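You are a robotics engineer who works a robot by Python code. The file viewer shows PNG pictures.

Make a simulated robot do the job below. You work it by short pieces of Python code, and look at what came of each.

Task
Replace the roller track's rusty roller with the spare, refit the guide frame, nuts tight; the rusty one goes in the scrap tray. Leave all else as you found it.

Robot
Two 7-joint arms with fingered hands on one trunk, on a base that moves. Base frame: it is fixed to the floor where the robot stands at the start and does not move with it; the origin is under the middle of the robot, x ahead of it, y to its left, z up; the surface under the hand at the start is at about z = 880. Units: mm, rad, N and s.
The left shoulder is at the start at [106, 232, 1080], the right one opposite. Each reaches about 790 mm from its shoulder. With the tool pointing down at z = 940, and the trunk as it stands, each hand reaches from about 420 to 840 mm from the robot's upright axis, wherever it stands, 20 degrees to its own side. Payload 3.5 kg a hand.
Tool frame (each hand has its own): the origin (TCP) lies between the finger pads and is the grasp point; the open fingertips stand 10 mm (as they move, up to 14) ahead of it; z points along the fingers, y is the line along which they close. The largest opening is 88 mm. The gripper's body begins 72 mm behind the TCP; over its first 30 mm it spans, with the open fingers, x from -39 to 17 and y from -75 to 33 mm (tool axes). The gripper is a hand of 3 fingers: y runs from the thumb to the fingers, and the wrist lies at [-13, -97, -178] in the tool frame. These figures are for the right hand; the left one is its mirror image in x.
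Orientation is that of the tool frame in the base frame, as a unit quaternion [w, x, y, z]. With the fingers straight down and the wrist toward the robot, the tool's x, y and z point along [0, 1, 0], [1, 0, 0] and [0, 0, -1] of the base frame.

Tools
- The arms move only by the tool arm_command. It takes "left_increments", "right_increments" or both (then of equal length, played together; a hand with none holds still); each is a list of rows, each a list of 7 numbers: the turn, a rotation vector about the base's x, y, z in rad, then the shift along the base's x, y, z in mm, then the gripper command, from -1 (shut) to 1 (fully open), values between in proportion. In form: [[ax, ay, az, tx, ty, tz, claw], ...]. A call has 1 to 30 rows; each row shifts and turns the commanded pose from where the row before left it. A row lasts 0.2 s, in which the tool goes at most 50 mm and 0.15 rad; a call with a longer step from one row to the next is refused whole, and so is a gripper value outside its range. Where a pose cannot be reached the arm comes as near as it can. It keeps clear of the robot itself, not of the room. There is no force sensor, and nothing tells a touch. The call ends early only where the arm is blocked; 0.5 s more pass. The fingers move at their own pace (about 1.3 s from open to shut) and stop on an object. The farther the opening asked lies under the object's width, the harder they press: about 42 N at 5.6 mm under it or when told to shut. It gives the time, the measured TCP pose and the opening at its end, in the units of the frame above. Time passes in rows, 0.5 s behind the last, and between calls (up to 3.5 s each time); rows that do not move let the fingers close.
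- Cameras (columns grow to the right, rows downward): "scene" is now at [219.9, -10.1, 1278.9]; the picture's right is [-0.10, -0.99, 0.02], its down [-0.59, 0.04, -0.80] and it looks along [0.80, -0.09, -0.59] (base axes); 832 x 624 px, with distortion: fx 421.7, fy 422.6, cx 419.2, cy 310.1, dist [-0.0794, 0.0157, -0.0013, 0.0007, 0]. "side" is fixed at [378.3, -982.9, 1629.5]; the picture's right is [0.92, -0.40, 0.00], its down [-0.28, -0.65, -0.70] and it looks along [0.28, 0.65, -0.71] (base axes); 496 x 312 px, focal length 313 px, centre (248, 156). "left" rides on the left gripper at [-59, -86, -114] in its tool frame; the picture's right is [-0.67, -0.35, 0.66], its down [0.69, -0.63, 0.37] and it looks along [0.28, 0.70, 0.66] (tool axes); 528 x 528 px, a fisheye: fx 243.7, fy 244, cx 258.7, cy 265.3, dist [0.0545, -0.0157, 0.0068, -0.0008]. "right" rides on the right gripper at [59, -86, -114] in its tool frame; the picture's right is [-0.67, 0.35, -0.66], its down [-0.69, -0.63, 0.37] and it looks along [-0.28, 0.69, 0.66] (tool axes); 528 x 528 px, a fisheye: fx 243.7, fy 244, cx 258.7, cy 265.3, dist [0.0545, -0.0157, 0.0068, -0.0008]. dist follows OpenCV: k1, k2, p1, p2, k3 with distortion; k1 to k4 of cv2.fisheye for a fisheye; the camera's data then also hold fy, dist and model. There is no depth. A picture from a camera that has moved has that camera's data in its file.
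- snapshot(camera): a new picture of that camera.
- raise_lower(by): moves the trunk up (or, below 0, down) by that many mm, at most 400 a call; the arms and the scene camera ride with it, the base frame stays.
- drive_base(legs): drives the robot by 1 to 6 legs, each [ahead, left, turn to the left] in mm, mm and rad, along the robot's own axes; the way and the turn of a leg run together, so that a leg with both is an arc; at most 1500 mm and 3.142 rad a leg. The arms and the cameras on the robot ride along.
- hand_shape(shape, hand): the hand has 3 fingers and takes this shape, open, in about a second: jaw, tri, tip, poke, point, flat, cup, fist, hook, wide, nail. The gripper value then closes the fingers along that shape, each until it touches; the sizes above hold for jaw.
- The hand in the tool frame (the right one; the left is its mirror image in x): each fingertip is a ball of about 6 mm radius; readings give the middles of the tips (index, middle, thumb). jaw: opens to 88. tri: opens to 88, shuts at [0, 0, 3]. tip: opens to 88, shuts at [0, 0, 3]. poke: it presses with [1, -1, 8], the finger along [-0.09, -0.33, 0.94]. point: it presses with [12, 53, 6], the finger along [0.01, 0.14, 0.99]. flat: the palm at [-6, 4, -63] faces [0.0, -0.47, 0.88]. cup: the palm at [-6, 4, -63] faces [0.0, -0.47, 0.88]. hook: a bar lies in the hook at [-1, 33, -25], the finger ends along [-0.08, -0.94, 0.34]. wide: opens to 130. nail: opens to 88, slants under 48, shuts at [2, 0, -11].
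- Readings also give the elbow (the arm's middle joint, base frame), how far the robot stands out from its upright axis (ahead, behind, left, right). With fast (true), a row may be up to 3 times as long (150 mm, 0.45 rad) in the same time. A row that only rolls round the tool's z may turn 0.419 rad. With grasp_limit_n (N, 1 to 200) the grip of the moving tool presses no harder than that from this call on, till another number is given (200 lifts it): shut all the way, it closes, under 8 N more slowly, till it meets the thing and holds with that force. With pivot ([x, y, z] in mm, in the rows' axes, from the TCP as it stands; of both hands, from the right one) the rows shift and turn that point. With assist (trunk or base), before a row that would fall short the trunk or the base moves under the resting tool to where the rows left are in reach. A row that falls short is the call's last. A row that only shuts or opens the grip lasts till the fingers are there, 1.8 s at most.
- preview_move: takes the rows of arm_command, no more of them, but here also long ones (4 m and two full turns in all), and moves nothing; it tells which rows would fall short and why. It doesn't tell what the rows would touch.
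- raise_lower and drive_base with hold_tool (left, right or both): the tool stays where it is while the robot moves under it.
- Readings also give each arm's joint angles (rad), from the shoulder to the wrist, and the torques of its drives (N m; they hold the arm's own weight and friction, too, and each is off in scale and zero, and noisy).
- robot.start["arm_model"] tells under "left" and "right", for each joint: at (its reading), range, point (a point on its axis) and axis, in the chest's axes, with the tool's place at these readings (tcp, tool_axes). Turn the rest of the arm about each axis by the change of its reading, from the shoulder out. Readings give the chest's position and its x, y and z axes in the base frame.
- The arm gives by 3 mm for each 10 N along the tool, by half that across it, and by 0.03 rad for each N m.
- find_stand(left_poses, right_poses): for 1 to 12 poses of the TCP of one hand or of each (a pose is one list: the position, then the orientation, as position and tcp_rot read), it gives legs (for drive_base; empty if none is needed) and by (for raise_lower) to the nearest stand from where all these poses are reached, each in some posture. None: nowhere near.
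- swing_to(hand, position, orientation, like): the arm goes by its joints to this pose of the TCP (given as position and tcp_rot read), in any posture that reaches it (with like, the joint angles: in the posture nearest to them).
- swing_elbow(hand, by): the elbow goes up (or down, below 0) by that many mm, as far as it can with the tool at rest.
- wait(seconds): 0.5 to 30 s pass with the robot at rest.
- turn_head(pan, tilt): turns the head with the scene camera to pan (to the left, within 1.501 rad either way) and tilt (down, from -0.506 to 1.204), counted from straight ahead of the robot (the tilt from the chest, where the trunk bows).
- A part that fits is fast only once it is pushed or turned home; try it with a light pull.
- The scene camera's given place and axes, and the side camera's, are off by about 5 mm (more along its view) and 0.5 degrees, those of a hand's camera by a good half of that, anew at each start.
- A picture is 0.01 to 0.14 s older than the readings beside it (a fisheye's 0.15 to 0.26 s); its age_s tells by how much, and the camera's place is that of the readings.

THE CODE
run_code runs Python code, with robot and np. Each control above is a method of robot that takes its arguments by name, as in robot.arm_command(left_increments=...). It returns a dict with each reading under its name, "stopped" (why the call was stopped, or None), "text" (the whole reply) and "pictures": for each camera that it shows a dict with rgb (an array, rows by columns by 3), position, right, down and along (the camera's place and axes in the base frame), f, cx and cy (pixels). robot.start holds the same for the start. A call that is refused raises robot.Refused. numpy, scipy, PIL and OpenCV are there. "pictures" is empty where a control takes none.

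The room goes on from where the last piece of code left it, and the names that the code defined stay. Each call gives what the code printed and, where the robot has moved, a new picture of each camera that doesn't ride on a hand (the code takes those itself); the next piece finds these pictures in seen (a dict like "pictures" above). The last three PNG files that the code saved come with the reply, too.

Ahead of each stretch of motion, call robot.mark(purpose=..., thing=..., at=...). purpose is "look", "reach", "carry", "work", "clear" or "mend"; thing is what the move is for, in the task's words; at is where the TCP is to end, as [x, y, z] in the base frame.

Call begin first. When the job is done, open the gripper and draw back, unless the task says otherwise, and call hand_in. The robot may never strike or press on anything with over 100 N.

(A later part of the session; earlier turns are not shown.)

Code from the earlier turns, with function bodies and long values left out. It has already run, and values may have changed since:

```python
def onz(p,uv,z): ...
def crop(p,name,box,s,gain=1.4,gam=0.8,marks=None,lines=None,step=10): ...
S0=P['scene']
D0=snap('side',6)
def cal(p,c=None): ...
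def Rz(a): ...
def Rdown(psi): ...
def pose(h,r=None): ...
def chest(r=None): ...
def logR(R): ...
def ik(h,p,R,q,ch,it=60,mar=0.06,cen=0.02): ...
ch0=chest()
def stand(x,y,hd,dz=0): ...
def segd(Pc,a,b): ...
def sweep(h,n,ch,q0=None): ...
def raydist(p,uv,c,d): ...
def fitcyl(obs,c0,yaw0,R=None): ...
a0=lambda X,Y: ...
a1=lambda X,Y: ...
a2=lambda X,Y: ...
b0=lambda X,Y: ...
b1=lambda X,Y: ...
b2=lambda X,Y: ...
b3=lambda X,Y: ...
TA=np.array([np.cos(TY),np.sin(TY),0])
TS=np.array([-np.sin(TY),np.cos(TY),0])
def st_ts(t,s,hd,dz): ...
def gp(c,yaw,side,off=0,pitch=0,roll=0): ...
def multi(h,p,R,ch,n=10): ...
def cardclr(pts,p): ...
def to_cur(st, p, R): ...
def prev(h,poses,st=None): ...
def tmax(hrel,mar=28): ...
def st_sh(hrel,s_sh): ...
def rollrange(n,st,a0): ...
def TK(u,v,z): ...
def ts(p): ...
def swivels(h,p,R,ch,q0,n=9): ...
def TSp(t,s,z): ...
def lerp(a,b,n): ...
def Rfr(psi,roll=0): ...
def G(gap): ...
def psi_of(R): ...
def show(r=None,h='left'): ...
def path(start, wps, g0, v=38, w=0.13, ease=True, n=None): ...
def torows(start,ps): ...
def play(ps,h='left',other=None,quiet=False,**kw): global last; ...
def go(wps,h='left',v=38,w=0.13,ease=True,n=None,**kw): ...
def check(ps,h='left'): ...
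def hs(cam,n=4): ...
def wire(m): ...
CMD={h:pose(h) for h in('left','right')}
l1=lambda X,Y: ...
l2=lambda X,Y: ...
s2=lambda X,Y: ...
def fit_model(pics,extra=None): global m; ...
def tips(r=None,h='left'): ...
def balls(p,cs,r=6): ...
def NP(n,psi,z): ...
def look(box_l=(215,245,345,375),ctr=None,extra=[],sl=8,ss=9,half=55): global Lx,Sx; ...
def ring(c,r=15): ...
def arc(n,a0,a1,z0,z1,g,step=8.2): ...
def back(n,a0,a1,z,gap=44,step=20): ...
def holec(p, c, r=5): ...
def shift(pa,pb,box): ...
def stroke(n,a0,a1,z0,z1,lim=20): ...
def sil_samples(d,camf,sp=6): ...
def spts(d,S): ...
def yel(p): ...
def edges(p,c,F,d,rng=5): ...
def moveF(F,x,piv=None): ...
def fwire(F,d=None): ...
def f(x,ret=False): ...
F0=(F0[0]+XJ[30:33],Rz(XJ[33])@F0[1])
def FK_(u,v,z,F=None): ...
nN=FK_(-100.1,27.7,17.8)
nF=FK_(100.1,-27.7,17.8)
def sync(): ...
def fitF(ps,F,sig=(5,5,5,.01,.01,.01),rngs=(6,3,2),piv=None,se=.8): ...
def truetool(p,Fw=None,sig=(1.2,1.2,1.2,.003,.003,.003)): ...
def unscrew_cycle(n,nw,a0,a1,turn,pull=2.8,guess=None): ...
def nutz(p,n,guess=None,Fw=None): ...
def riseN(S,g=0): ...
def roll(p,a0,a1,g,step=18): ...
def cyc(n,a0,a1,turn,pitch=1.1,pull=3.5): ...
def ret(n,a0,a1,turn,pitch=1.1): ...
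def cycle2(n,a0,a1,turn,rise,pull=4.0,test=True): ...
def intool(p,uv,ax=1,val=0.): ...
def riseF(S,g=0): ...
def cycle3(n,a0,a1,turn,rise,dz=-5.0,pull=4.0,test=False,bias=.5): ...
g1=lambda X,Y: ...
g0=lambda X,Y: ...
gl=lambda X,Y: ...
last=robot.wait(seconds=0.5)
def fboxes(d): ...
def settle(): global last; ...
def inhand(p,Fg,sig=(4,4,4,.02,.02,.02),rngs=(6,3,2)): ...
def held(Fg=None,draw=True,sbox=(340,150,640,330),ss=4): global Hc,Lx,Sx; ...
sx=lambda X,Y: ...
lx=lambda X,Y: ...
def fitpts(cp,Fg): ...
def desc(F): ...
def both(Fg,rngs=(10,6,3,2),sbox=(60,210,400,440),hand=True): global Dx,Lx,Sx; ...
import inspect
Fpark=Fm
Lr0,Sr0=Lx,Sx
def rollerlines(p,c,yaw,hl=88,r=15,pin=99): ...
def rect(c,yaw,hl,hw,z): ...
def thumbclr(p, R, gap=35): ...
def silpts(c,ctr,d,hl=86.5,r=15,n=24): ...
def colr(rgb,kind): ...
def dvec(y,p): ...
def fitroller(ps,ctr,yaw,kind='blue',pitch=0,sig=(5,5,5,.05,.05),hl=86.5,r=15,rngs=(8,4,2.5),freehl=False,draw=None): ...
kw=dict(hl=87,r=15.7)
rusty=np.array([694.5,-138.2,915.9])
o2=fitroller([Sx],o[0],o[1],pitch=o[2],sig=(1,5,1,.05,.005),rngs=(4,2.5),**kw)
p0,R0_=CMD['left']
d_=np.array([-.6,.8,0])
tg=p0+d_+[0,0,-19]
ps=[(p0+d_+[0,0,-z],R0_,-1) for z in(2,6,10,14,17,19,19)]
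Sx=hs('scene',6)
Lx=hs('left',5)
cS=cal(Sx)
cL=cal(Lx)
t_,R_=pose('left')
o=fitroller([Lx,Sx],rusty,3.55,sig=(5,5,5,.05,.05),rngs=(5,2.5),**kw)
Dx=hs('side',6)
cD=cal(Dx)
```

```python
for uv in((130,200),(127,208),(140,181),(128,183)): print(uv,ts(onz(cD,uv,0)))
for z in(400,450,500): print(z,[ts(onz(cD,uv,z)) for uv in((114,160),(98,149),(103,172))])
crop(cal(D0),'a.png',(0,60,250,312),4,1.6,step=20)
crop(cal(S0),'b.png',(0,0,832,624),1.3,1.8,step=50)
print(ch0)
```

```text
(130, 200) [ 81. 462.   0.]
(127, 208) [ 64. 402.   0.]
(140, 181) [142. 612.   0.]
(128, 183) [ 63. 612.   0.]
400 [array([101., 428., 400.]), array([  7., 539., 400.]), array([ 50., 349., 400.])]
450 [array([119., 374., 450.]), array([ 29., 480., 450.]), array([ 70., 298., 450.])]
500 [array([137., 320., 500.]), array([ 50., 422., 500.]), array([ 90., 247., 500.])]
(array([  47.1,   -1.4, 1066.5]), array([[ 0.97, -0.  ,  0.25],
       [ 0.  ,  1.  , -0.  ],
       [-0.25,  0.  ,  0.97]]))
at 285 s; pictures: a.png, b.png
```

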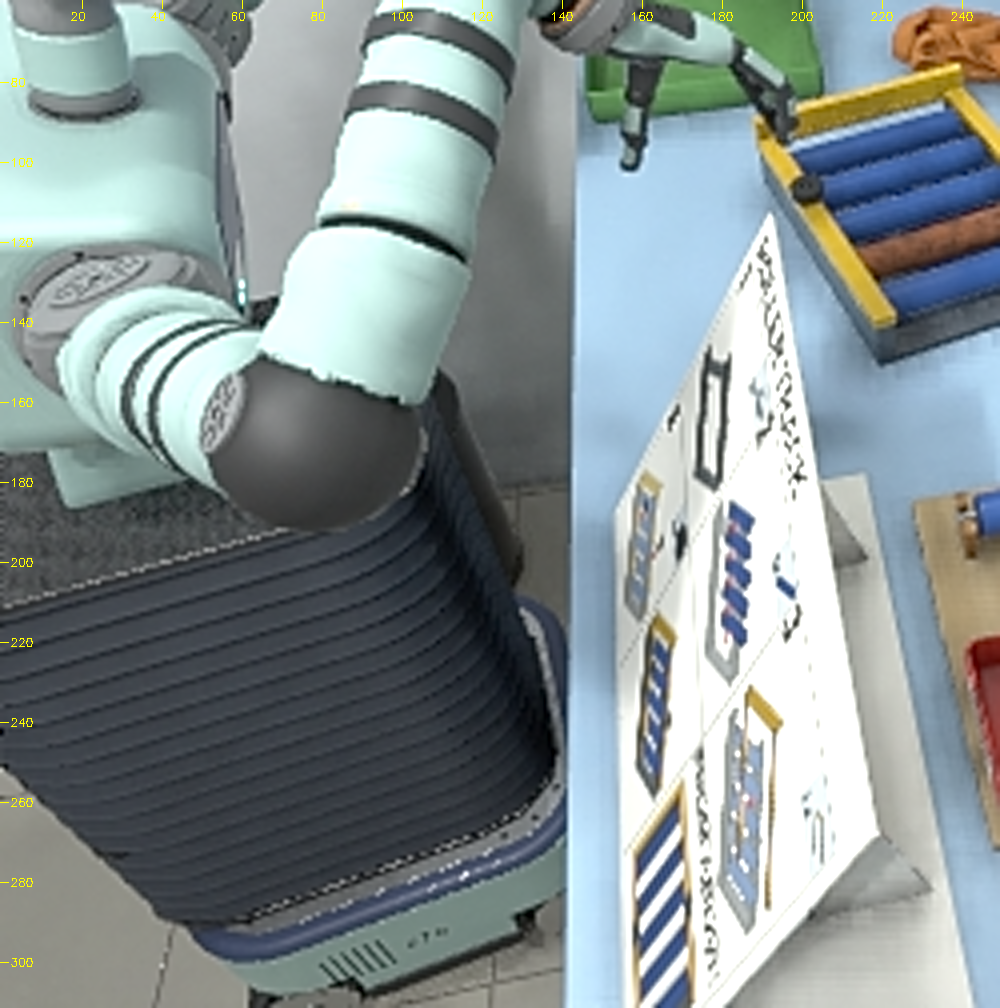

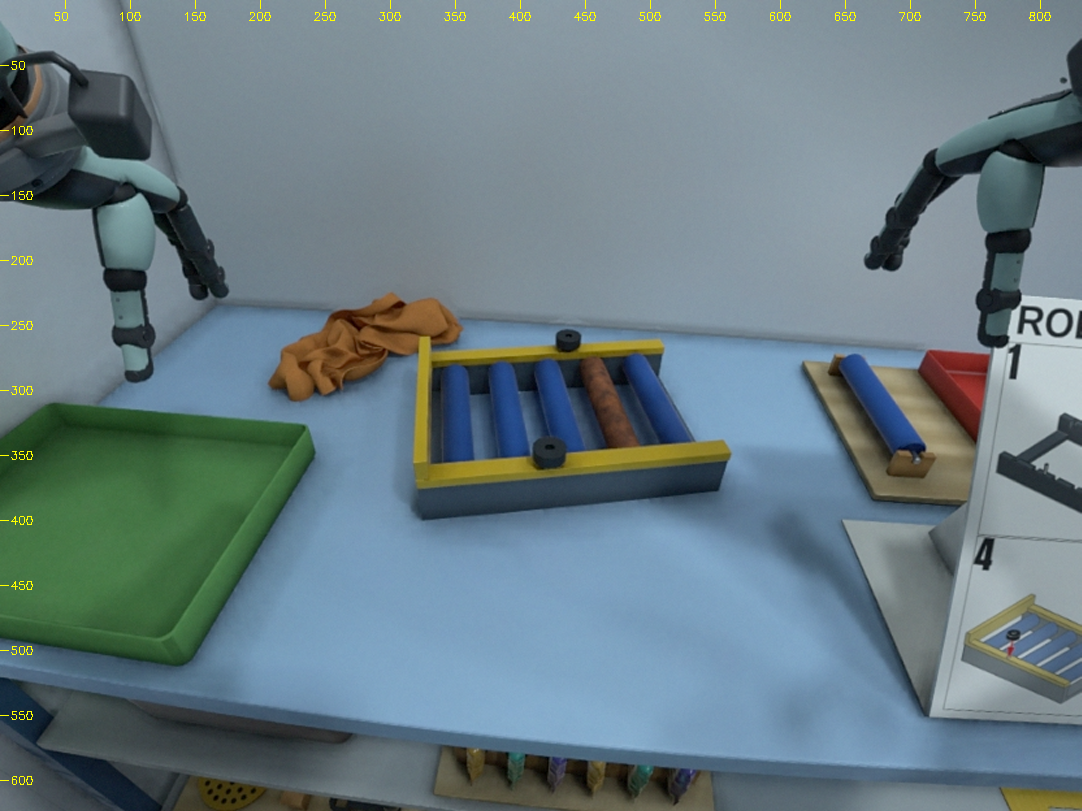

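```python
F0b=(np.array([691.3,-82.6,935.7]),Rz(np.radians(3.55)))
Fpark=(Fpark[0]*[1,1,0]+[0,0,930.3],Rz(np.arctan2(Fpark[1][1,0],Fpark[1][0,0])))
def yawof(F): return np.degrees(np.arctan2(F[1][1,0],F[1][0,0]))
def gpose(F,u,v,z,dpsi,roll=0): return FK_(u,v,z,F),Rfr(yawof(F)+dpsi,roll)
def envclr(pts,p):
    L=[pts[1],pts[3],pts[4],pts[5],pts[6]]; X=np.concatenate([np.linspace(L[i],L[i+1],6) for i in range(4)]); T=np.c_[X@TA,X@TS,X[:,2]]
    wall=612-T[:,1].max()-52
    top=np.where((T[:,1]>-130)&(T[:,0]>340),955,882); dt=np.maximum(np.where(T[:,1]>300,350,375)-T[:,0],0)
    bench=(np.hypot(dt,np.maximum(T[:,2]-top,0))-52).min()
    return wall,bench,cardclr(pts,p)
qL0=[-0.3,1.4,1.06,1.26,2.75,-2.03,-0.36]; qL1=[1.2,1.2,-0.5,1.7,2.2,-1.9,0.8]; qR0=[1.5,1.26,-0.6,1.9,-2.176,2.07,-1.2]
def rng(h,P,ch,q0):
    sw=swivels(h,*P,ch,q0,7); return [(int(s[1][3][2]),int(min(envclr(s[1],P[0])))) for s in sw],sw
opts={'B':((70,143.6,10,-90),(-100,-82.5,-2,0)),'A':((-70,143.6,10,-90),(100,-82.5,-2,0)),'C':((100,82.5,-2,0),(-100,-0+82.5,-2,0))}
import time; t0_=time.time()
for nm in('B','A'):
  for st in((90,60,0),(90,0,0),(50,60,0)):
    ch=stand(*st_ts(st[0],st[1],st[2]-10.2,0))
    print(nm,st)
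    for h,g,q0 in(('left',opts[nm][0],qL0),('right',opts[nm][1],qR0)):
        for F in(Fpark,F0b):
            r_,sw=rng(h,gpose(F,*g),ch,q0); print('  ',h,r_)
print(time.time()-t0_)
```

```text
B (90, 60, 0)
   left [(1152, -27), (1148, -29), (1141, -30), (1133, -32), (1120, -34), (1100, -37), (1072, -39), (1040, -38), (1008, -34), (978, -28), (952, -19), (931, -20), (915, -32), (904, -50), (897, -52)]
   left [(1153, 72), (1147, 72), (1128, 72), (1109, 72), (1089, 72), (1068, 61), (1048, 41), (1028, 21), (1010, 3), (993, -13), (980, -26), (971, -35), (965, -41), (964, -42), (967, -39)]
   right [(1331, 55), (1329, 55), (1317, 55), (1300, 55), (1279, 55), (1255, 55), (1228, 55), (1199, 55), (1169, 55), (1138, 55), (1108, 48), (1082, 46)]
   right [(1306, 60), (1293, 60), (1273, 57), (1251, 46), (1229, 36), (1206, 26), (1182, 16), (1158, 9), (1134, 0), (1109, -8), (1083, -15), (1056, -25), (1029, -32), (1013, -39)]
B (90, 0, 0)
   left [(1139, 8), (1129, 6), (1114, 4), (1093, 1), (1065, 0), (1035, 1), (1005, 5), (979, 11), (956, 18), (939, 8), (926, -26), (918, -39)]
   left [(1141, 72), (1123, 72), (1105, 72), (1085, 72), (1066, 59), (1046, 39), (1028, 21), (1010, 3), (995, -11), (982, -24), (974, -32), (969, -37), (967, -39), (968, -38)]
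   right [(1311, 55), (1303, 55), (1289, 55), (1271, 55), (1249, 55), (1223, 55), (1196, 55), (1167, 55), (1138, 55), (1109, 48), (1084, 44)]
   right [(1319, 60), (1305, 60), (1288, 58), (1267, 44), (1245, 31), (1220, 19), (1195, 8), (1169, -2), (1143, -11), (1116, -21), (1088, -30), (1061, -39), (1038, -42)]
B (50, 60, 0)
   left [(1149, -26), (1145, -27), (1140, -27), (1132, -29), (1117, -31), (1094, -34), (1064, -35), (1032, -32), (1001, -27), (974, -19), (950, -9), (931, -21), (918, -32), (909, -47), (906, -51)]
   left [(1121, 72), (1107, 72), (1093, 72), (1078, 70), (1064, 57), (1051, 44), (1039, 32), (1028, 21), (1021, 14), (1015, 8), (1013, 6), (1014, 7), (1018, 11), (1024, 17)]
   right [(1324, 55), (1318, 55), (1307, 55), (1290, 55), (1270, 55), (1246, 55), (1219, 55), (1191, 55), (1161, 55), (1131, 55), (1101, 52), (1072, 45)]
   right [(1296, 60), (1289, 60), (1271, 60), (1250, 59), (1228, 48), (1206, 39), (1182, 31), (1159, 22), (1134, 13), (1109, 7), (1083, -2), (1057, -8), (1031, -17), (1007, -22)]
A (90, 60, 0)
   left [(884, 15), (892, 8), (909, -2), (930, -13), (956, -23), (984, -30), (1014, -34), (1044, -36), (1072, -35), (1098, -32), (1122, -28), (1132, -26)]
   left [(1199, 72), (1179, 72), (1158, 70), (1135, 66), (1111, 63), (1085, 64), (1058, 51), (1030, 23), (1001, -5), (974, -32), (949, -52), (927, -52), (911, -52), (899, -52), (891, -52)]
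   right [(1218, 55), (1217, 55), (1214, 55), (1209, 55), (1201, 55), (1190, 55), (1176, 55), (1160, 55), (1142, 55), (1123, 55), (1102, 55), (1082, 55), (1062, 55), (1047, 40)]
   right [(1207, 60), (1203, 60), (1196, 60), (1186, 47), (1175, 33), (1161, 20), (1145, 10), (1128, 0), (1110, -8), (1092, -12), (1080, -16)]
A (90, 0, 0)
   left [(906, 50), (909, 49), (927, 43), (950, 37), (977, 33), (1006, 30), (1036, 28), (1065, 29), (1094, 31), (1120, 34)]
   left [(1188, 72), (1170, 72), (1151, 72), (1131, 72), (1110, 72), (1087, 72), (1062, 55), (1035, 28), (1008, 1), (980, -26), (955, -51), (934, -52), (916, -52), (904, -52), (896, -52)]
   right [(1147, 55), (1147, 55), (1146, 55), (1143, 55), (1139, 55), (1134, 55), (1127, 55), (1120, 55), (1111, 55), (1102, 55), (1092, 55), (1082, 55), (1073, 55), (1069, 55)]
   right [(1190, 60), (1187, 59), (1181, 47), (1173, 34), (1163, 22), (1151, 11), (1138, 0), (1123, -7), (1107, -15), (1092, -18), (1076, -22)]
A (50, 60, 0)
   left [(877, 29), (887, 19), (902, 6), (921, -6), (945, -19), (973, -29), (1003, -36), (1034, -40), (1062, -41), (1087, -39), (1108, -36), (1126, -33), (1143, -29)]
   left [(1197, 72), (1177, 72), (1156, 72), (1133, 72), (1109, 72), (1084, 72), (1058, 51), (1031, 24), (1004, -2), (978, -28), (955, -51), (935, -52), (920, -52), (910, -52), (904, -52)]
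   right [(1178, 55), (1178, 55), (1175, 55), (1171, 55), (1165, 55), (1156, 55), (1146, 55), (1134, 55), (1121, 55), (1107, 55), (1092, 55), (1078, 55), (1064, 55), (1057, 50)]
   right []
1.7424278259277344
at 285 s; pictures: none, as the robot has not moved
```

```python
for st in((90,40,0,0),(90,40,0,120),(90,40,0,220),(80,0,0,160),(85,80,0,160),(70,20,10,160)):
    ch=stand(*st_ts(st[0],st[1],st[2]-10.2,st[3]))
    print(st)
    for h,g,q0 in(('left',(70,143.6,10,-90,20),qL0),('left',(70,143.6,10,90,0),qL1),('left',(100,82.5,-2,0,0),qL1),('right',(-100,-82.5,-2,0),qR0)):
        for F in(Fpark,F0b):
            r_,sw=rng(h,gpose(F,*g),ch,q0); print('  ',h,g[3],r_[::2])
```

```text
(90, 40, 0, 0)
   left -90 [(1240, 46), (1211, 29), (1181, 13), (1171, 9), (1165, 7)]
   left -90 []
   left 90 []
   left 90 []
   left 0 [(1166, 7), (1154, 4), (1140, 0), (1119, -3), (1076, -6), (1007, 1), (940, -35), (907, -52)]
   left 0 [(1219, 60), (1180, 60), (1132, 60), (1078, 60), (1024, 17), (978, -28), (948, -52), (937, -52)]
   right 0 [(1324, 55), (1298, 55), (1254, 55), (1199, 55), (1139, 55), (1083, 46)]
   right 0 [(1312, 60), (1279, 57), (1235, 34), (1187, 13), (1137, -4), (1084, -19), (1031, -38)]
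(90, 40, 0, 120)
   left -90 [(1252, -1), (1238, -5), (1218, -9), (1180, -13), (1118, -8), (1055, 13), (1006, 33), (979, 5)]
   left -90 [(1246, 86), (1216, 86), (1180, 86), (1141, 86), (1103, 86), (1072, 65), (1054, 47), (1052, 45)]
   left 90 []
   left 90 []
   left 0 [(1249, 11), (1226, 3), (1200, -2), (1161, -5), (1098, 1), (1019, 32), (949, -17), (909, -46)]
   left 0 [(1263, 60), (1220, 60), (1169, 60), (1114, 60), (1063, 56), (1024, 17), (1003, -3), (999, -7)]
   right 0 [(1370, 55), (1369, 55), (1351, 55), (1313, 55), (1259, 55), (1197, 55)]
   right 0 [(1359, 60), (1330, 60), (1287, 35), (1237, 13), (1184, 0), (1143, -6)]
(90, 40, 0, 220)
   left -90 [(1300, -1), (1275, -6), (1239, -8), (1186, 0), (1124, 26), (1068, 59), (1029, 42), (1013, 26)]
   left -90 [(1275, 86), (1250, 86), (1219, 86), (1187, 86), (1158, 86), (1136, 86), (1125, 86), (1127, 86)]
   left 90 []
   left 90 []
   left 0 [(1292, 20), (1262, 10), (1225, 5), (1176, 9), (1113, 34), (1048, 55), (1002, 30), (982, 18)]
   left 0 [(1287, 60), (1249, 60), (1204, 60), (1157, 60), (1116, 60), (1088, 60), (1075, 60), (1078, 60)]
   right 0 [(1384, 55), (1378, 55), (1356, 55), (1315, 55)]
   right 0 []
(80, 0, 0, 160)
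   left -90 [(1271, 32), (1252, 28), (1224, 25), (1178, 26), (1117, 36), (1059, 59), (1017, 37), (1000, 24)]
   left -90 [(1252, 86), (1226, 86), (1194, 86), (1160, 86), (1128, 86), (1103, 86), (1089, 82), (1089, 82)]
   left 90 []
   left 90 [(1228, 72), (1222, 72)]
   left 0 [(1268, 45), (1246, 39), (1218, 33), (1175, 32), (1109, 45), (1033, 51), (972, 15), (940, -2)]
   left 0 [(1270, 60), (1228, 60), (1179, 60), (1128, 60), (1080, 60), (1045, 38), (1028, 21), (1029, 22)]
   right 0 [(1363, 55), (1364, 55), (1350, 55), (1317, 55), (1267, 55), (1208, 55)]
   right 0 [(1367, 60), (1347, 60), (1309, 43), (1259, 16), (1204, 1)]
(85, 80, 0, 160)
   left -90 [(1274, -36), (1252, -42), (1223, -46), (1178, -46), (1116, -33), (1054, -1), (1007, 31), (984, 7)]
   left -90 [(1254, 86), (1228, 86), (1196, 86), (1162, 86), (1129, 86), (1104, 86), (1091, 83), (1091, 83)]
   left 90 []
   left 90 []
   left 0 [(1271, -7), (1238, -20), (1201, -27), (1153, -28), (1088, -12), (1016, 27), (960, 9), (932, -30)]
   left 0 [(1268, 60), (1231, 60), (1185, 60), (1136, 60), (1092, 60), (1060, 53), (1044, 37), (1044, 37)]
   right 0 [(1385, 55), (1375, 55), (1345, 55), (1298, 55)]
   right 0 [(1342, 60), (1307, 47), (1262, 28), (1213, 18), (1176, 14)]
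(70, 20, 10, 160)
   left -90 [(1274, 23), (1240, 14), (1203, 10), (1158, 14), (1105, 30), (1055, 54), (1017, 36), (1003, 25)]
   left -90 []
   left 90 []
   left 90 []
   left 0 [(1270, 41), (1229, 26), (1183, 21), (1128, 27), (1064, 53), (1002, 32), (962, 9), (948, 1)]
   left 0 [(1229, 60), (1207, 60), (1179, 60), (1150, 60), (1123, 60), (1105, 60), (1097, 60), (1099, 60)]
   right 0 [(1379, 55), (1379, 55), (1363, 55), (1327, 55), (1276, 55)]
   right 0 [(1336, 56), (1295, 30), (1249, 8)]
at 285 s; pictures: none, as the robot has not moved
```

```python
for st in((88,0,0,60),(88,0,0,140),(88,25,0,140),(88,0,0,200)):
    ch=stand(*st_ts(st[0],st[1],st[2]-10.2,st[3]))
    print(st)
    for h,g,q0 in(('left',(78,143.6,10,-90,15),qL0),('right',(-100,-27.5,-2,0),qR0)):
        for F in(Fpark,F0b):
            r_,sw=rng(h,gpose(F,*g),ch,q0); print('  ',h,g[3],r_[::2],sw[len(sw)//2][0].round(1) if sw else '')
def rollrange(h,p,ch,q0,psi0):
    out=[]
    q1,e,pts=ik(h,p,Rdown(psi0),q0,ch,150)
    if e>2: return None
    for sg in(-1,1):
        q=q1; a=psi0; L=[]
        for k in range(20):
            q2,e,pts=ik(h,p,Rdown(a+sg*10),q,ch,40)
            if e>2 or np.abs(q2-q).max()>.7: break
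            q=q2; a+=sg*10; L.append((a,int(pts[3][2]),int(min(envclr(pts,p)))))
        out.append(L)
    return (out[0][::-1]+out[1])
for st in((88,10,0,0),(88,10,0,140)):
    ch=stand(*st_ts(st[0],st[1],st[2]-10.2,st[3])); print(st)
    for nm,n in(('near',nN),('far',nF)):
        for h,q0,ps0 in(('left',qL1,-20),('right',qR0,0)):
            r_=rollrange(h,n+[0,0,-4],ch,q0,ps0); print(' ',nm,h,r_ and (r_[0][0],r_[-1][0],r_[::3]))
```

```text
(88, 0, 0, 60)
   left -90 [(1207, 26), (1201, 25), (1188, 22), (1152, 17), (1089, 17), (1029, 28), (986, 19), (966, -4)] [ 0.3  1.6  0.   1.7  2.4 -1.6 -0.4]
   left -90 [(1204, 84), (1180, 84), (1146, 84), (1108, 84), (1073, 66), (1044, 37), (1026, 19), (1024, 17)] [ 1.5  0.8 -0.8  1.   2.1 -1.9 -0.3]
   right 0 [(1325, 55), (1310, 55), (1275, 55), (1225, 55), (1169, 55), (1129, 55)] [ 2.3  0.1 -1.7  1.7 -2.3  1.2 -1.6]
   right 0 [(1349, 60), (1327, 60), (1288, 60), (1238, 33), (1181, 0), (1123, -21)] [ 2.1  0.8 -1.8  2.  -2.4  1.2 -1.8]
(88, 0, 0, 140)
   left -90 [(1258, 23), (1242, 20), (1214, 17), (1164, 17), (1101, 27), (1044, 49), (1004, 27), (988, 9)] [ 0.3  1.4 -0.   1.7  2.1 -1.6 -0.4]
   left -90 [(1243, 84), (1214, 84), (1180, 84), (1145, 84), (1111, 84), (1084, 77), (1069, 62), (1069, 62)] [ 1.3  0.7 -0.7  0.9  1.9 -1.7 -0.4]
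   right 0 [(1349, 55), (1337, 55), (1305, 55), (1257, 55), (1201, 55)] [ 2.2 -0.1 -1.9  1.6 -2.4  1.1 -1.5]
   right 0 [(1371, 60), (1354, 60), (1318, 60), (1269, 46), (1213, 7)] [ 2.1  0.6 -2.   1.9 -2.6  1.  -1.5]
(88, 25, 0, 140)
   left -90 [(1259, 7), (1242, 4), (1215, 1), (1166, 0), (1101, 11), (1042, 33), (1000, 25), (981, 4)] [ 0.3  1.4 -0.1  1.8  2.1 -1.6 -0.3]
   left -90 [(1244, 84), (1215, 84), (1181, 84), (1145, 84), (1111, 84), (1084, 77), (1069, 62), (1069, 62)] [ 1.4  0.6 -0.8  0.9  1.9 -1.7 -0.4]
   right 0 [(1358, 55), (1355, 55), (1332, 55), (1290, 55), (1236, 55), (1195, 55)] [ 2.3 -0.  -1.9  1.7 -2.4  1.  -1.3]
   right 0 [(1371, 60), (1352, 60), (1313, 60), (1263, 42), (1207, 8)] [ 2.   0.7 -2.   2.  -2.6  1.1 -1.6]
(88, 0, 0, 200)
   left -90 [(1286, 23), (1262, 20), (1226, 18), (1173, 24), (1113, 43), (1061, 60), (1025, 39), (1013, 25)] [ 0.3  1.2 -0.   1.6  2.  -1.6 -0.5]
   left -90 [(1260, 84), (1235, 84), (1205, 84), (1174, 84), (1145, 84), (1123, 84), (1113, 84), (1115, 84)] [ 1.3  0.6 -0.7  0.8  1.8 -1.6 -0.5]
   right 0 [(1351, 55), (1334, 55), (1295, 55), (1244, 55)] [ 2.1 -0.1 -1.9  1.5 -2.5  1.1 -1.4]
   right 0 [(1377, 60), (1352, 60), (1312, 60), (1263, 37)] [ 2.   0.5 -2.2  1.8 -2.7  0.9 -1.3]
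(88, 10, 0, 0)
  near left (-150, 60, [(-150, 1054, 47), (-120, 1041, 34), (-90, 1055, 48), (-60, 1077, 68), (-30, 1108, 76), (10, 1211, 76), (40, 1270, 76)])
  near right (-200, 50, [(-200, 1144, 65), (-170, 1147, 76), (-140, 1165, 76), (-110, 1196, 76), (-80, 1221, 76), (-50, 1235, 76), (-20, 1233, 76), (20, 1209, 39), (50, 1193, 11)])
  far left (-70, 30, [(-70, 1068, 61), (-40, 1048, 41), (0, 1061, 54), (30, 1089, 76)])
  far right (-30, 10, [(-30, 1127, 76), (10, 1138, 36)])
(88, 10, 0, 140)
  near left (-180, 70, [(-180, 1147, 76), (-150, 1114, 76), (-120, 1105, 76), (-90, 1104, 76), (-60, 1095, 76), (-30, 1082, 75), (10, 1163, 76), (40, 1350, 76), (70, 1341, 76)])
  near right (-200, 50, [(-200, 1191, 76), (-170, 1193, 76), (-140, 1210, 76), (-110, 1243, 76), (-80, 1273, 76), (-50, 1295, 76), (-20, 1305, 76), (20, 1291, 76), (50, 1299, 70)])
  far left (-70, 30, [(-70, 1145, 76), (-40, 1114, 76), (0, 1117, 76), (30, 1161, 76)])
  far right (-30, 10, [(-30, 1170, 76), (10, 1202, 60)])
at 285 s; pictures: none, as the robot has not moved
```

```python
for st in((42,-80,-31.1,0),(42,-30,-31.1,0),(42,10,-31.1,0),(42,-30,-31.1,80),(52,-30,-22,0)):
    ch=stand(*st_ts(st[0],st[1],st[2]-10.2,st[3]))
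    print(st)
    for h,g,q0 in(('left',(70,143.6,10,-90,0),qL0),('right',(-100,-82.5,-2,0),qR0),('right',(-100,-27.5,-2,0),qR0)):
        for F in(Fpark,F0b):
            r_,sw=rng(h,gpose(F,*g),ch,q0); print('  ',h,g[1],r_[::2],sw[len(sw)//2][0].round(1) if sw else '')
    for nm,n in(('near',nN),('far',nF)):
        r_=rollrange('left',n+[0,0,-4],ch,qL1,-20); print('   ',nm,r_ and (r_[0][0],r_[-1][0],r_[::4]))
```

```text
(42, -80, -31.1, 0)
   left 143.6 [(1059, 21), (1031, 21), (998, 21)] [-0.7  1.1  1.4  1.2  2.8 -2.3 -0.5]
   left 143.6 [(1100, 72), (1052, 45), (1008, 1), (979, -27), (968, -38)] [ 0.4  1.3  0.5  1.1  2.4 -2.2 -0.3]
   right -82.5 [] 
   right -82.5 [(1180, 60), (1174, 60), (1160, 60), (1138, 60), (1110, 53), (1081, 46)] [ 2.2 -0.2 -1.6  0.8 -1.8  1.  -2.7]
   right -27.5 [] 
   right -27.5 [(1145, 60), (1134, 60), (1116, 60)] [ 2.3 -0.3 -1.5  0.6 -1.8  1.1 -2.7]
    near (-120, 20, [(-120, 1147, 76), (-80, 1169, 76), (-40, 1212, 76), (10, 1181, 76)])
    far (-110, 90, [(-110, 1063, 56), (-70, 1031, 24), (-30, 1051, 44), (20, 1085, 68), (60, 1156, 76)])
(42, -30, -31.1, 0)
   left 143.6 [(1089, 21), (1040, 21), (992, 21), (968, 21)] [-0.7  1.   1.4  1.4  2.7 -2.2 -0.4]
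   left 143.6 [(1118, 72), (1077, 63), (1025, 18), (982, -24), (956, -50)] [ 0.5  1.3  0.4  1.3  2.4 -2.1 -0.2]
   right -82.5 [] 
   right -82.5 [(1207, 60), (1203, 60), (1190, 60), (1167, 60), (1134, 59), (1097, 48), (1064, 41)] [ 2.3  0.  -1.7  1.  -1.6  0.9 -2.7]
   right -27.5 [] 
   right -27.5 [(1198, 60), (1194, 60), (1183, 60), (1162, 60), (1133, 60), (1098, 60), (1064, 60)] [ 2.3 -0.1 -1.6  0.9 -1.8  1.  -2.6]
    near (-120, 20, [(-120, 1162, 76), (-80, 1183, 76), (-40, 1216, 76), (10, 1135, 76)])
    far (-110, 80, [(-110, 1057, 50), (-70, 1029, 22), (-30, 1044, 37), (20, 1091, 71), (60, 1162, 76)])
(42, 10, -31.1, 0)
   left 143.6 [(1090, 21), (1030, 21), (979, 21), (947, 12)] [-0.7  1.   1.4  1.6  2.7 -2.1 -0.3]
   left 143.6 [(1137, 72), (1128, 72), (1100, 72), (1050, 43), (999, -7), (961, -45), (941, -52)] [ 0.5  1.4  0.2  1.3  2.4 -1.9 -0.2]
   right -82.5 [(1232, 55), (1225, 55), (1206, 55), (1173, 55), (1130, 55), (1084, 55)] [ 2.4 -0.2 -1.5  1.1 -1.9  1.  -2.4]
   right -82.5 [(1219, 60), (1209, 60), (1189, 60), (1158, 60), (1119, 55), (1077, 45)] [ 2.2  0.1 -1.6  1.1 -1.8  1.  -2.7]
   right -27.5 [] 
   right -27.5 [(1217, 60), (1212, 60), (1199, 60), (1174, 60), (1140, 60), (1100, 60), (1061, 60)] [ 2.2  0.  -1.6  1.  -1.8  1.  -2.6]
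    near (-140, 30, [(-140, 1045, 38), (-100, 1131, 76), (-60, 1180, 76), (-10, 1116, 76), (30, 1270, 76)])
    far (-110, 80, [(-110, 1056, 49), (-70, 1029, 22), (-30, 1040, 33), (20, 1097, 74), (60, 1160, 76)])
(42, -30, -31.1, 80)
   left 143.6 [(1164, 21), (1103, 21), (1046, 21), (1005, 21), (983, 7)] [-0.6  0.9  1.2  1.5  2.5 -2.1 -0.5]
   left 143.6 [(1181, 72), (1159, 72), (1112, 72), (1059, 52), (1015, 8), (987, -19), (978, -28)] [ 0.3  1.3  0.3  1.3  2.3 -1.8 -0.4]
   right -82.5 [] 
   right -82.5 [(1243, 60), (1239, 60), (1227, 60), (1205, 60), (1172, 60), (1134, 54), (1096, 50)] [ 2.1 -0.1 -1.7  0.9 -1.8  0.9 -2.5]
   right -27.5 [] 
   right -27.5 [(1231, 60), (1225, 60), (1210, 60), (1185, 60), (1152, 60), (1116, 60), (1089, 60)] [ 2.1 -0.2 -1.7  0.9 -1.9  0.9 -2.5]
    near (-150, 20, [(-150, 1112, 76), (-110, 1214, 76), (-70, 1276, 76), (-30, 1230, 76), (20, 1207, 76)])
    far (-110, 90, [(-110, 1089, 76), (-70, 1073, 66), (-30, 1083, 76), (20, 1101, 76), (60, 1184, 76)])
(52, -30, -22, 0)
   left 143.6 [(1106, 21), (1066, 21), (1012, 21), (970, 21), (952, -9)] [-0.5  1.2  1.2  1.5  2.7 -2.1 -0.4]
   left 143.6 [(1135, 72), (1114, 72), (1086, 70), (1047, 40), (1005, -1), (971, -35), (953, -52)] [ 0.8  1.3 -0.1  1.2  2.4 -1.9 -0.3]
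   right -82.5 [(1237, 55), (1231, 55), (1211, 55), (1178, 55), (1134, 55), (1087, 55), (1054, 55)] [ 2.4 -0.2 -1.5  1.2 -1.9  1.1 -2.3]
   right -82.5 [(1253, 60), (1247, 60), (1231, 60), (1200, 60), (1158, 41), (1110, 25), (1061, 12), (1033, 7)] [ 2.2  0.3 -1.7  1.3 -1.9  1.  -2.4]
   right -27.5 [(1202, 55), (1182, 55), (1159, 55)] [ 2.6 -0.3 -1.6  1.  -1.7  1.  -2.3]
   right -27.5 [(1246, 60), (1241, 60), (1226, 60), (1197, 60), (1157, 60), (1111, 47), (1064, 31)] [ 2.3  0.2 -1.7  1.2 -1.9  1.  -2.3]
    near (-140, 40, [(-140, 1038, 31), (-100, 1067, 58), (-60, 1113, 76), (-10, 1115, 76), (30, 1241, 76)])
    far (-100, 80, [(-100, 1053, 46), (-60, 1025, 18), (-10, 1045, 38), (30, 1109, 76), (70, 1139, 76)])
at 285 s; pictures: none, as the robot has not moved
```

```python
gL=(70,143.6,11,-90,8); gR=(-100,-82.5,-1.5,0,0)
def Fint(Fa,Fb,f,dz):
    ca,cb=FK_(0,57,0,Fa),FK_(0,57,0,Fb); R=Rz(np.radians(yawof(Fa)*(1-f)+yawof(Fb)*f)); return (ca*(1-f)+cb*f+[0,0,dz]-R@[0,57,0],R)
def frameclr(pts,F):
    X=np.array([FK_(u,143.6,22,F) for u in np.linspace(-110,110,8)]+[FK_(u,v,0,F) for u in(-105,105) for v in np.linspace(-150,140,8)])
    L=[pts[1],pts[3],pts[4],pts[5]]; return min(segd(X,L[i],L[i+1]) for i in range(3))-52
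for st in((48,5,-26,0),(50,10,-24,60),(52,10,-22,90)):
    S_=st_ts(st[0],st[1],st[2]-10.2,st[3]); ch=stand(*S_); print(st,S_)
    for h,g,q0 in(('left',gL,qL0),('right',gR,qR0)):
        for f,dz in((0,0),(0,40),(.5,38),(1,35),(1,0)):
            F=Fint(Fpark,F0b,f,dz); P=gpose(F,*g); sw=swivels(h,*P,ch,q0,7)
            print('  ',h,f,dz,[(int(s[1][3][2]),int(min(envclr(s[1],P[0]))),int(frameclr(s[1],F))) for s in sw[::2]])
    for nm,n in(('near',nN),('far',nF)):
        r_=rollrange('left',n+[0,0,-4],ch,qL1,-20); print('   ',nm,r_ and (r_[0][0],r_[-1][0],r_[::4]))
```

```text
(48, 5, -26, 0) (np.float64(48.12681288412153), np.float64(-3.579089495493788), -36.2, 0)
   left 0 0 [(953, -3, 55), (976, 35, 76), (1020, 43, 107), (1078, 41, 139)]
   left 0 40 [(999, 42, 61), (1023, 43, 79), (1070, 41, 107), (1111, 43, 126)]
   left 0.5 38 [(971, -35, 82), (989, -17, 97), (1025, 18, 121), (1071, 64, 138), (1111, 98, 140), (1143, 103, 140)]
   left 1 35 [(1163, 116, 140), (1145, 108, 140), (1123, 94, 140), (1093, 74, 140), (1054, 47, 134), (1016, 9, 116), (991, -15, 92)]
   left 1 0 [(1150, 81, 140), (1132, 81, 140), (1108, 81, 140), (1075, 62, 140), (1031, 24, 136), (990, -16, 119), (963, -43, 93)]
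   right 0 0 [(1247, 55, 147), (1239, 55, 147), (1218, 55, 147), (1182, 55, 147), (1136, 55, 147), (1086, 55, 147), (1047, 50, 147)]
   right 0 40 [(1263, 95, 147), (1256, 95, 147), (1234, 95, 147), (1199, 95, 147), (1154, 95, 147), (1107, 95, 147), (1067, 72, 147)]
   right 0.5 38 [(1277, 96, 147), (1271, 96, 147), (1254, 96, 147), (1223, 96, 147), (1179, 96, 147), (1130, 96, 147), (1081, 85, 147)]
   right 1 35 [(1261, 96, 147), (1253, 96, 147), (1236, 91, 147), (1206, 78, 147), (1167, 64, 147), (1122, 49, 147), (1077, 38, 147)]
   right 1 0 [(1246, 61, 147), (1239, 61, 147), (1223, 61, 147), (1193, 61, 147), (1152, 51, 147), (1106, 37, 147), (1059, 26, 147)]
    near (-140, 40, [(-140, 1045, 38), (-100, 1092, 73), (-60, 1127, 76), (-10, 1124, 76), (30, 1266, 76)])
    far (-110, 80, [(-110, 1075, 66), (-70, 1027, 20), (-30, 1034, 27), (20, 1095, 75), (60, 1151, 76)])
(50, 10, -24, 60) (np.float64(50.980627801657924), np.float64(0.9877190637132554), -34.2, 60)
   left 0 0 [(1165, 35, 140), (1107, 34, 140), (1045, 42, 135), (995, 43, 96), (965, 2, 65)]
   left 0 40 [(990, 33, 55), (1005, 43, 71), (1043, 43, 102), (1097, 35, 135), (1159, 35, 140)]
   left 0.5 38 [(980, -26, 87), (991, -15, 100), (1025, 18, 123), (1077, 70, 139), (1133, 85, 140), (1176, 89, 140), (1204, 96, 140)]
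   left 1 35 [(1206, 116, 140), (1184, 116, 140), (1157, 116, 140), (1122, 115, 140), (1078, 71, 138), (1036, 29, 123), (1007, 0, 96), (998, -8, 80)]
   left 1 0 [(1193, 81, 140), (1169, 81, 140), (1141, 81, 140), (1103, 81, 140), (1057, 50, 139), (1014, 7, 126), (984, -22, 96), (973, -33, 72)]
   right 0 0 [(1284, 55, 147), (1282, 55, 147), (1269, 55, 147), (1238, 55, 147), (1194, 55, 147), (1141, 55, 147), (1088, 55, 147)]
   right 0 40 [(1306, 95, 147), (1298, 95, 147), (1276, 95, 147), (1238, 95, 147), (1190, 95, 147), (1137, 95, 147), (1098, 95, 147)]
   right 0.5 38 [(1318, 96, 147), (1314, 96, 147), (1297, 96, 147), (1264, 96, 147), (1217, 96, 147), (1164, 96, 147), (1110, 85, 147)]
   right 1 35 [(1303, 96, 147), (1297, 96, 147), (1280, 92, 147), (1249, 79, 147), (1205, 64, 147), (1156, 51, 147), (1106, 40, 147), (1073, 35, 147)]
   right 1 0 [(1284, 61, 147), (1278, 61, 147), (1263, 61, 147), (1232, 61, 147), (1188, 53, 147), (1139, 39, 147), (1088, 29, 147), (1056, 25, 147)]
    near (-160, 30, [(-160, 1087, 76), (-120, 1085, 76), (-80, 1123, 76), (-40, 1121, 76), (10, 1194, 76)])
    far (-110, 70, [(-110, 1115, 76), (-70, 1058, 51), (-30, 1060, 53), (20, 1093, 76), (60, 1163, 76)])
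(52, 10, -22, 90) (np.float64(52.949019017596406), np.float64(0.6335495830740889), -32.2, 90)
   left 0 0 [(1199, 32, 140), (1155, 30, 140), (1090, 35, 140), (1030, 43, 127), (988, 38, 87), (967, 1, 59)]
   left 0 40 [(1200, 32, 140), (1144, 30, 140), (1082, 37, 134), (1032, 43, 97), (1002, 40, 66)]
   left 0.5 38 [(1236, 96, 140), (1217, 90, 140), (1181, 82, 140), (1122, 83, 140), (1062, 55, 135), (1015, 8, 114), (989, -17, 90)]
   left 1 35 [(1228, 116, 140), (1203, 116, 140), (1173, 116, 140), (1135, 116, 140), (1091, 84, 139), (1049, 42, 126), (1019, 12, 97), (1008, 1, 73)]
   left 1 0 [(1213, 81, 140), (1187, 81, 140), (1156, 81, 140), (1117, 81, 140), (1071, 64, 140), (1028, 21, 129), (998, -8, 98), (986, -20, 62)]
   right 0 0 [(1300, 55, 147), (1295, 55, 147), (1272, 55, 147), (1233, 55, 147), (1182, 55, 147), (1127, 55, 147)]
   right 0 40 [(1326, 95, 147), (1323, 95, 147), (1310, 95, 147), (1278, 95, 147), (1232, 95, 147), (1179, 95, 147), (1124, 95, 147)]
   right 0.5 38 [(1338, 96, 147), (1335, 96, 147), (1319, 96, 147), (1284, 96, 147), (1236, 96, 147), (1181, 96, 147), (1124, 83, 147)]
   right 1 35 [(1324, 96, 147), (1319, 96, 147), (1302, 93, 147), (1269, 78, 147), (1224, 63, 147), (1173, 48, 147), (1121, 38, 147), (1088, 34, 147)]
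   right 1 0 [(1303, 61, 147), (1299, 61, 147), (1284, 61, 147), (1251, 61, 147), (1206, 51, 147), (1154, 36, 147), (1101, 27, 147)]
    near (-170, 10, [(-170, 1105, 76), (-130, 1092, 76), (-90, 1115, 76), (-50, 1116, 76), (0, 1155, 76)])
    far (-100, 70, [(-100, 1098, 76), (-60, 1073, 66), (-10, 1073, 66), (30, 1085, 76), (70, 1142, 76)])
at 285 s; pictures: none, as the robot has not moved
```

```python
S_=st_ts(47,5,-36.2,0)
PL=gpose(Fpark,*gL); PR=gpose(Fpark,*gR)
print('preview from new stand L',prev('left',[(PL[0]+[0,-20,70],PL[1]),PL,gpose(Fint(Fpark,F0b,.5,38),*gL),gpose(F0b,*gL)],S_))
print('preview from new stand R',prev('right',[(TSp(400,-200,1160),Rdown(-15)),(PR[0]+[0,0,70],PR[1]),PR,gpose(Fint(Fpark,F0b,.5,38),*gR),gpose(F0b,*gR)],S_))
pl,Rl=to_cur(S_,PL[0]+[0,0,80]-30*TS,PL[1]); print(ts(pl),psi_of(Rl))
p0,R0_=CMD['left']
ps=path(CMD['left'],[(p0+[0,0,62],R0_,G(40)),(p0+[-20,70,98],R0_,G(40)),(pl,Rl,G(40))],G(40),v=36); print(len(ps),check(ps))
q=np.array(last['left_joint angles']); ch=chest()
for p,R,g in ps[::3]:
    q,e,pts=ik('left',p,R,q,ch); print(ts(p),ts(pts[3]),np.round(envclr(pts,p)),e<2)
```

```text
preview from new stand L ([], '')
preview from new stand R ([2, 3, 4, 5], "row 2: the arm would meet the robot's body; short by 79.0 mm and 0.122")
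[ 553.  203. 1021.] -76.71235029206717
12 None
[706. -16. 929.] [ 452.  214. 1029.] [346.  22. 282.] True
[690.  17. 997.] [ 441.  225. 1058.] [335.  51. 284.] True
[ 637.   96. 1017.] [ 386.  263. 1059.] [297.  52. 293.] True
[ 576.  174. 1020.] [ 316.  293. 1061.] [262.  75. 300.] True
at 285 s; pictures: scene, side
```

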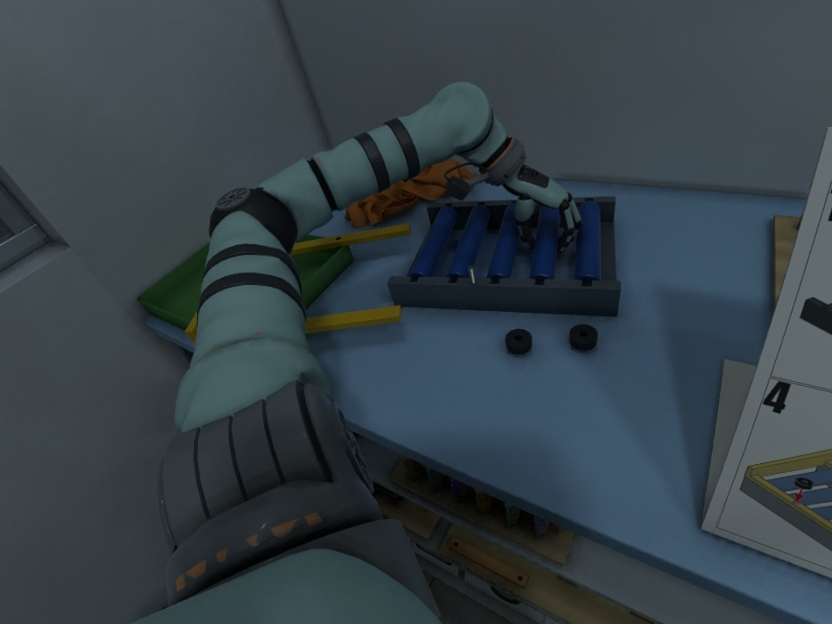

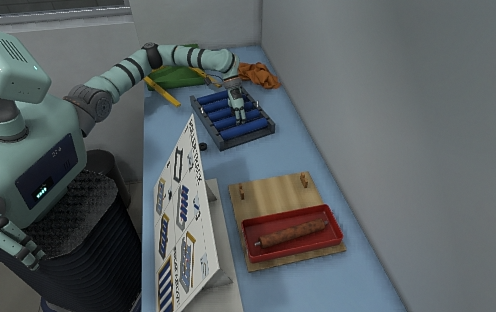

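```python
for rel,t0 in((-26,47),(-18,58),(-10,72),(0,90),(-18,20),(-10,30)):
  for s0 in(10,50):
    S_=st_ts(t0,s0,rel-10.2,0); out=[]
    for rl in(0,15):
        g=(-100,-82.5,-1.5,0,rl); PR=gpose(Fpark,*g)
        a=prev('right',[(TSp(450,-150,1180),Rdown(-10)),(PR[0]+[0,0,70],PR[1]),PR,gpose(Fint(Fpark,F0b,.5,38),*g),gpose(F0b,*g)],S_)
        out.append((a[0],a[1][7:66]))
    print(rel,t0,s0,out)
```

```text
-26 47 10 [([2, 3, 4, 5], "the arm would meet the robot's body; short by 80.0 mm and 0"), ([2, 3, 4, 5], "the arm would meet the robot's body; short by 114.0 mm and ")]
-26 47 50 [([2, 3], "the arm would meet the robot's body; short by 46.0 mm and 0"), ([2, 3, 4, 5], "the arm would meet the robot's body; short by 84.0 mm and 0")]
-18 58 10 [([2], "the arm would meet the robot's body; short by 34.0 mm and 0"), ([2, 3, 4], "the arm would meet the robot's body; short by 69.0 mm and 0")]
-18 58 50 [([], ''), ([2], "the arm would meet the robot's body; short by 21.0 mm and 0")]
-10 72 10 [([], ''), ([2], "the arm would meet the robot's body; short by 7.0 mm and 0.")]
-10 72 50 [([], ''), ([], '')]
0 90 10 [([], ''), ([], '')]
0 90 50 [([], ''), ([], '')]
-18 20 10 [([2, 3], "the arm would meet the robot's body; short by 43.0 mm and 0"), ([2, 3, 4], "the arm would meet the robot's body; short by 79.0 mm and 0")]
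-18 20 50 [([], ''), ([2, 3], "the arm would meet the robot's body; short by 34.0 mm and 0")]
-10 30 10 [([], ''), ([2], "the arm would meet the robot's body; short by 12.0 mm and 0")]
-10 30 50 [([], ''), ([], '')]
at 285 s; pictures: scene, side
```

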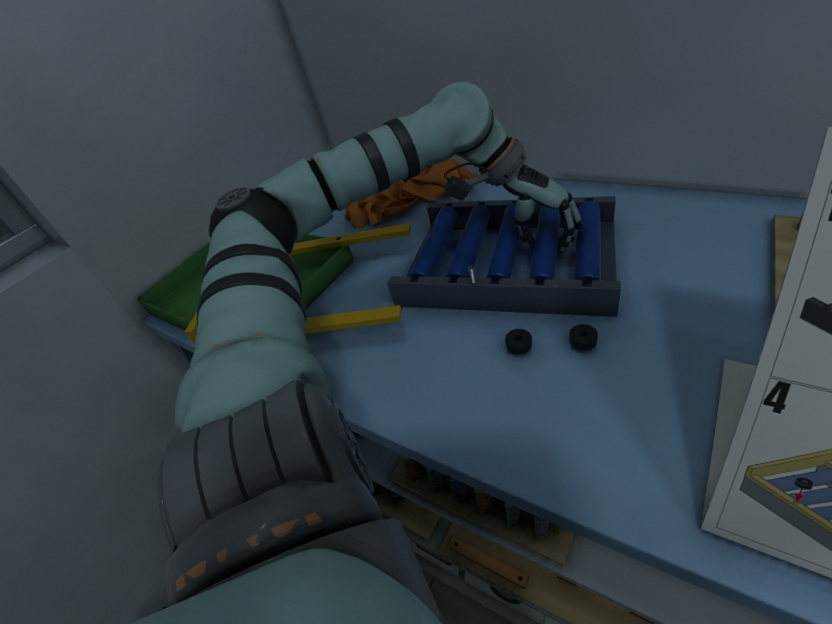

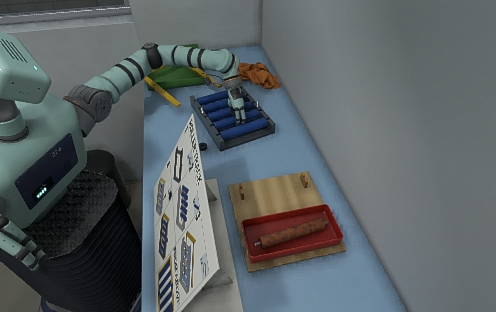

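```python
gL=(70,143.6,11,-90,8)
for st in((60,40,-16,0),(35,40,-14,0),(65,20,-11,0),(35,15,-10,0),(60,40,-16,60)):
    S_=st_ts(st[0],st[1],st[2]-10.2,st[3]); ch=stand(*S_); print(st)
    for rl in(0,-10):
        g=(-100,-82.5,-1.5,0,rl); PR=gpose(Fpark,*g)
        print('   prev R',rl,prev('right',[(TSp(450,-150,1180),Rdown(-10)),(PR[0]+[0,0,60],PR[1]),PR,gpose(Fint(Fpark,F0b,.5,38),*g),gpose(F0b,*g)],S_))
    for h,g,q0 in(('left',gL,qL0),('right',(-100,-82.5,-1.5,0,-10),qR0)):
        for f,dz in((0,0),(.5,38),(1,0)):
            F=Fint(Fpark,F0b,f,dz); P=gpose(F,*g); sw=swivels(h,*P,ch,q0,7)
            print('  ',h,f,dz,[(int(s[1][3][2]),int(min(envclr(s[1],P[0])))) for s in sw[::2]])
    for nm,n in(('near',nN),('far',nF)):
        r_=rollrange('left',n+[0,0,-4],ch,qL1,-20); print('   ',nm,r_ and (r_[0][0],r_[-1][0],r_[::4]))
```

```text
(60, 40, -16, 0)
   prev R 0 ([], '')
   prev R -10 ([], '')
   left 0 0 [(932, -28), (945, -7), (981, 11), (1032, 2), (1086, 1), (1129, 5)]
   left 0.5 38 [(1192, 76), (1174, 68), (1168, 67), (1165, 66)]
   left 1 0 [(1173, 81), (1142, 81), (1107, 81), (1069, 62), (1028, 21), (991, -15), (965, -41)]
   right 0 0 [(1295, 42), (1279, 42), (1241, 42), (1187, 42), (1125, 42)]
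   right 0.5 38 [(1325, 83), (1318, 83), (1293, 83), (1250, 83), (1196, 83), (1135, 72), (1074, 46)]
   right 1 0 [(1295, 48), (1284, 48), (1257, 48), (1214, 48), (1162, 41), (1104, 24), (1044, 9)]
    near (-150, 60, [(-150, 1051, 44), (-110, 1062, 55), (-70, 1100, 76), (-30, 1124, 76), (20, 1240, 76), (60, 1303, 76)])
    far (-90, 50, [(-90, 1060, 53), (-50, 1033, 26), (0, 1055, 48), (40, 1103, 76)])
(35, 40, -14, 0)
   prev R 0 ([], '')
   prev R -10 ([], '')
   left 0 0 [(933, -28), (955, -1), (995, 9), (1048, 1), (1097, 1), (1135, 6)]
   left 0.5 38 [(1184, 88), (1169, 82)]
   left 1 0 [(1160, 81), (1137, 81), (1104, 81), (1069, 62), (1033, 26), (1003, -3), (985, -21), (981, -25)]
   right 0 0 [(1292, 42), (1285, 42), (1257, 42), (1211, 42), (1153, 42), (1090, 42)]
   right 0.5 38 [(1319, 83), (1312, 83), (1287, 83), (1245, 83), (1192, 83), (1133, 81), (1072, 56)]
   right 1 0 [(1286, 48), (1278, 48), (1252, 48), (1210, 48), (1159, 45), (1103, 30), (1046, 16)]
    near (-150, 60, [(-150, 1047, 40), (-110, 1046, 39), (-70, 1083, 71), (-30, 1110, 76), (20, 1223, 76), (60, 1282, 76)])
    far (-70, 30, [(-70, 1065, 58), (-30, 1045, 38), (20, 1070, 63)])
(65, 20, -11, 0)
   prev R 0 ([], '')
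   prev R -10 ([], '')
   left 0 0 [(934, -27), (954, -1), (994, 15), (1045, 8), (1095, 8), (1134, 13)]
   left 0.5 38 [(1187, 89), (1172, 83)]
   left 1 0 [(1172, 81), (1142, 81), (1107, 81), (1069, 62), (1029, 22), (995, -11), (972, -34)]
   right 0 0 [(1298, 42), (1283, 42), (1245, 42), (1193, 42), (1131, 42)]
   right 0.5 38 [(1330, 83), (1313, 83), (1278, 83), (1228, 83), (1170, 73), (1109, 40)]
   right 1 0 [(1304, 48), (1291, 48), (1261, 48), (1217, 48), (1163, 29), (1105, 11), (1047, -4)]
    near (-150, 60, [(-150, 1045, 38), (-110, 1054, 47), (-70, 1088, 74), (-30, 1117, 76), (20, 1237, 76), (60, 1297, 76)])
    far (-90, 40, [(-90, 1102, 76), (-50, 1036, 29), (0, 1050, 43), (40, 1090, 76)])
(35, 15, -10, 0)
   prev R 0 ([], '')
   prev R -10 ([], '')
   left 0 0 [(941, -22), (964, 4), (1006, 19), (1059, 13), (1106, 14), (1135, 19), (1148, 21)]
   left 0.5 38 [(1174, 108)]
   left 1 0 [(1146, 81), (1115, 81), (1083, 72), (1051, 44), (1023, 16), (1004, -2), (999, -7)]
   right 0 0 [(1290, 42), (1273, 42), (1237, 42), (1186, 42), (1126, 42)]
   right 0.5 38 [(1321, 83), (1315, 83), (1289, 83), (1248, 83), (1195, 83), (1136, 69), (1077, 43)]
   right 1 0 [(1291, 48), (1283, 48), (1255, 48), (1213, 48), (1161, 37), (1105, 20), (1047, 5)]
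    near (-140, 70, [(-140, 1046, 39), (-100, 1052, 45), (-60, 1079, 70), (-10, 1134, 76), (30, 1238, 76), (70, 1277, 76)])
    far (-60, 30, [(-60, 1065, 58), (-10, 1055, 48), (30, 1103, 76)])
(60, 40, -16, 60)
   prev R 0 ([], '')
   prev R -10 ([], '')
   left 0 0 [(944, -20), (960, 0), (999, 21), (1055, 6), (1118, 0), (1173, 3)]
   left 0.5 38 [(1211, 59), (1205, 57), (1190, 53), (1146, 47), (1082, 54), (1026, 19), (988, -18), (972, -34)]
   left 1 0 [(1207, 81), (1175, 81), (1140, 81), (1100, 81), (1056, 49), (1016, 9), (988, -18), (976, -30)]
   right 0 0 [(1322, 42), (1315, 42), (1290, 42), (1245, 42), (1186, 42)]
   right 0.5 38 [(1355, 83), (1347, 83), (1323, 83), (1281, 83), (1225, 83), (1161, 77)]
   right 1 0 [(1318, 48), (1306, 48), (1279, 48), (1236, 48), (1182, 40), (1122, 26)]
    near (-160, 50, [(-160, 1087, 76), (-120, 1080, 73), (-80, 1113, 76), (-40, 1121, 76), (10, 1222, 76), (50, 1337, 76)])
    far (-90, 50, [(-90, 1085, 76), (-50, 1061, 54), (0, 1068, 61), (40, 1091, 76)])
at 285 s; pictures: scene, side
```

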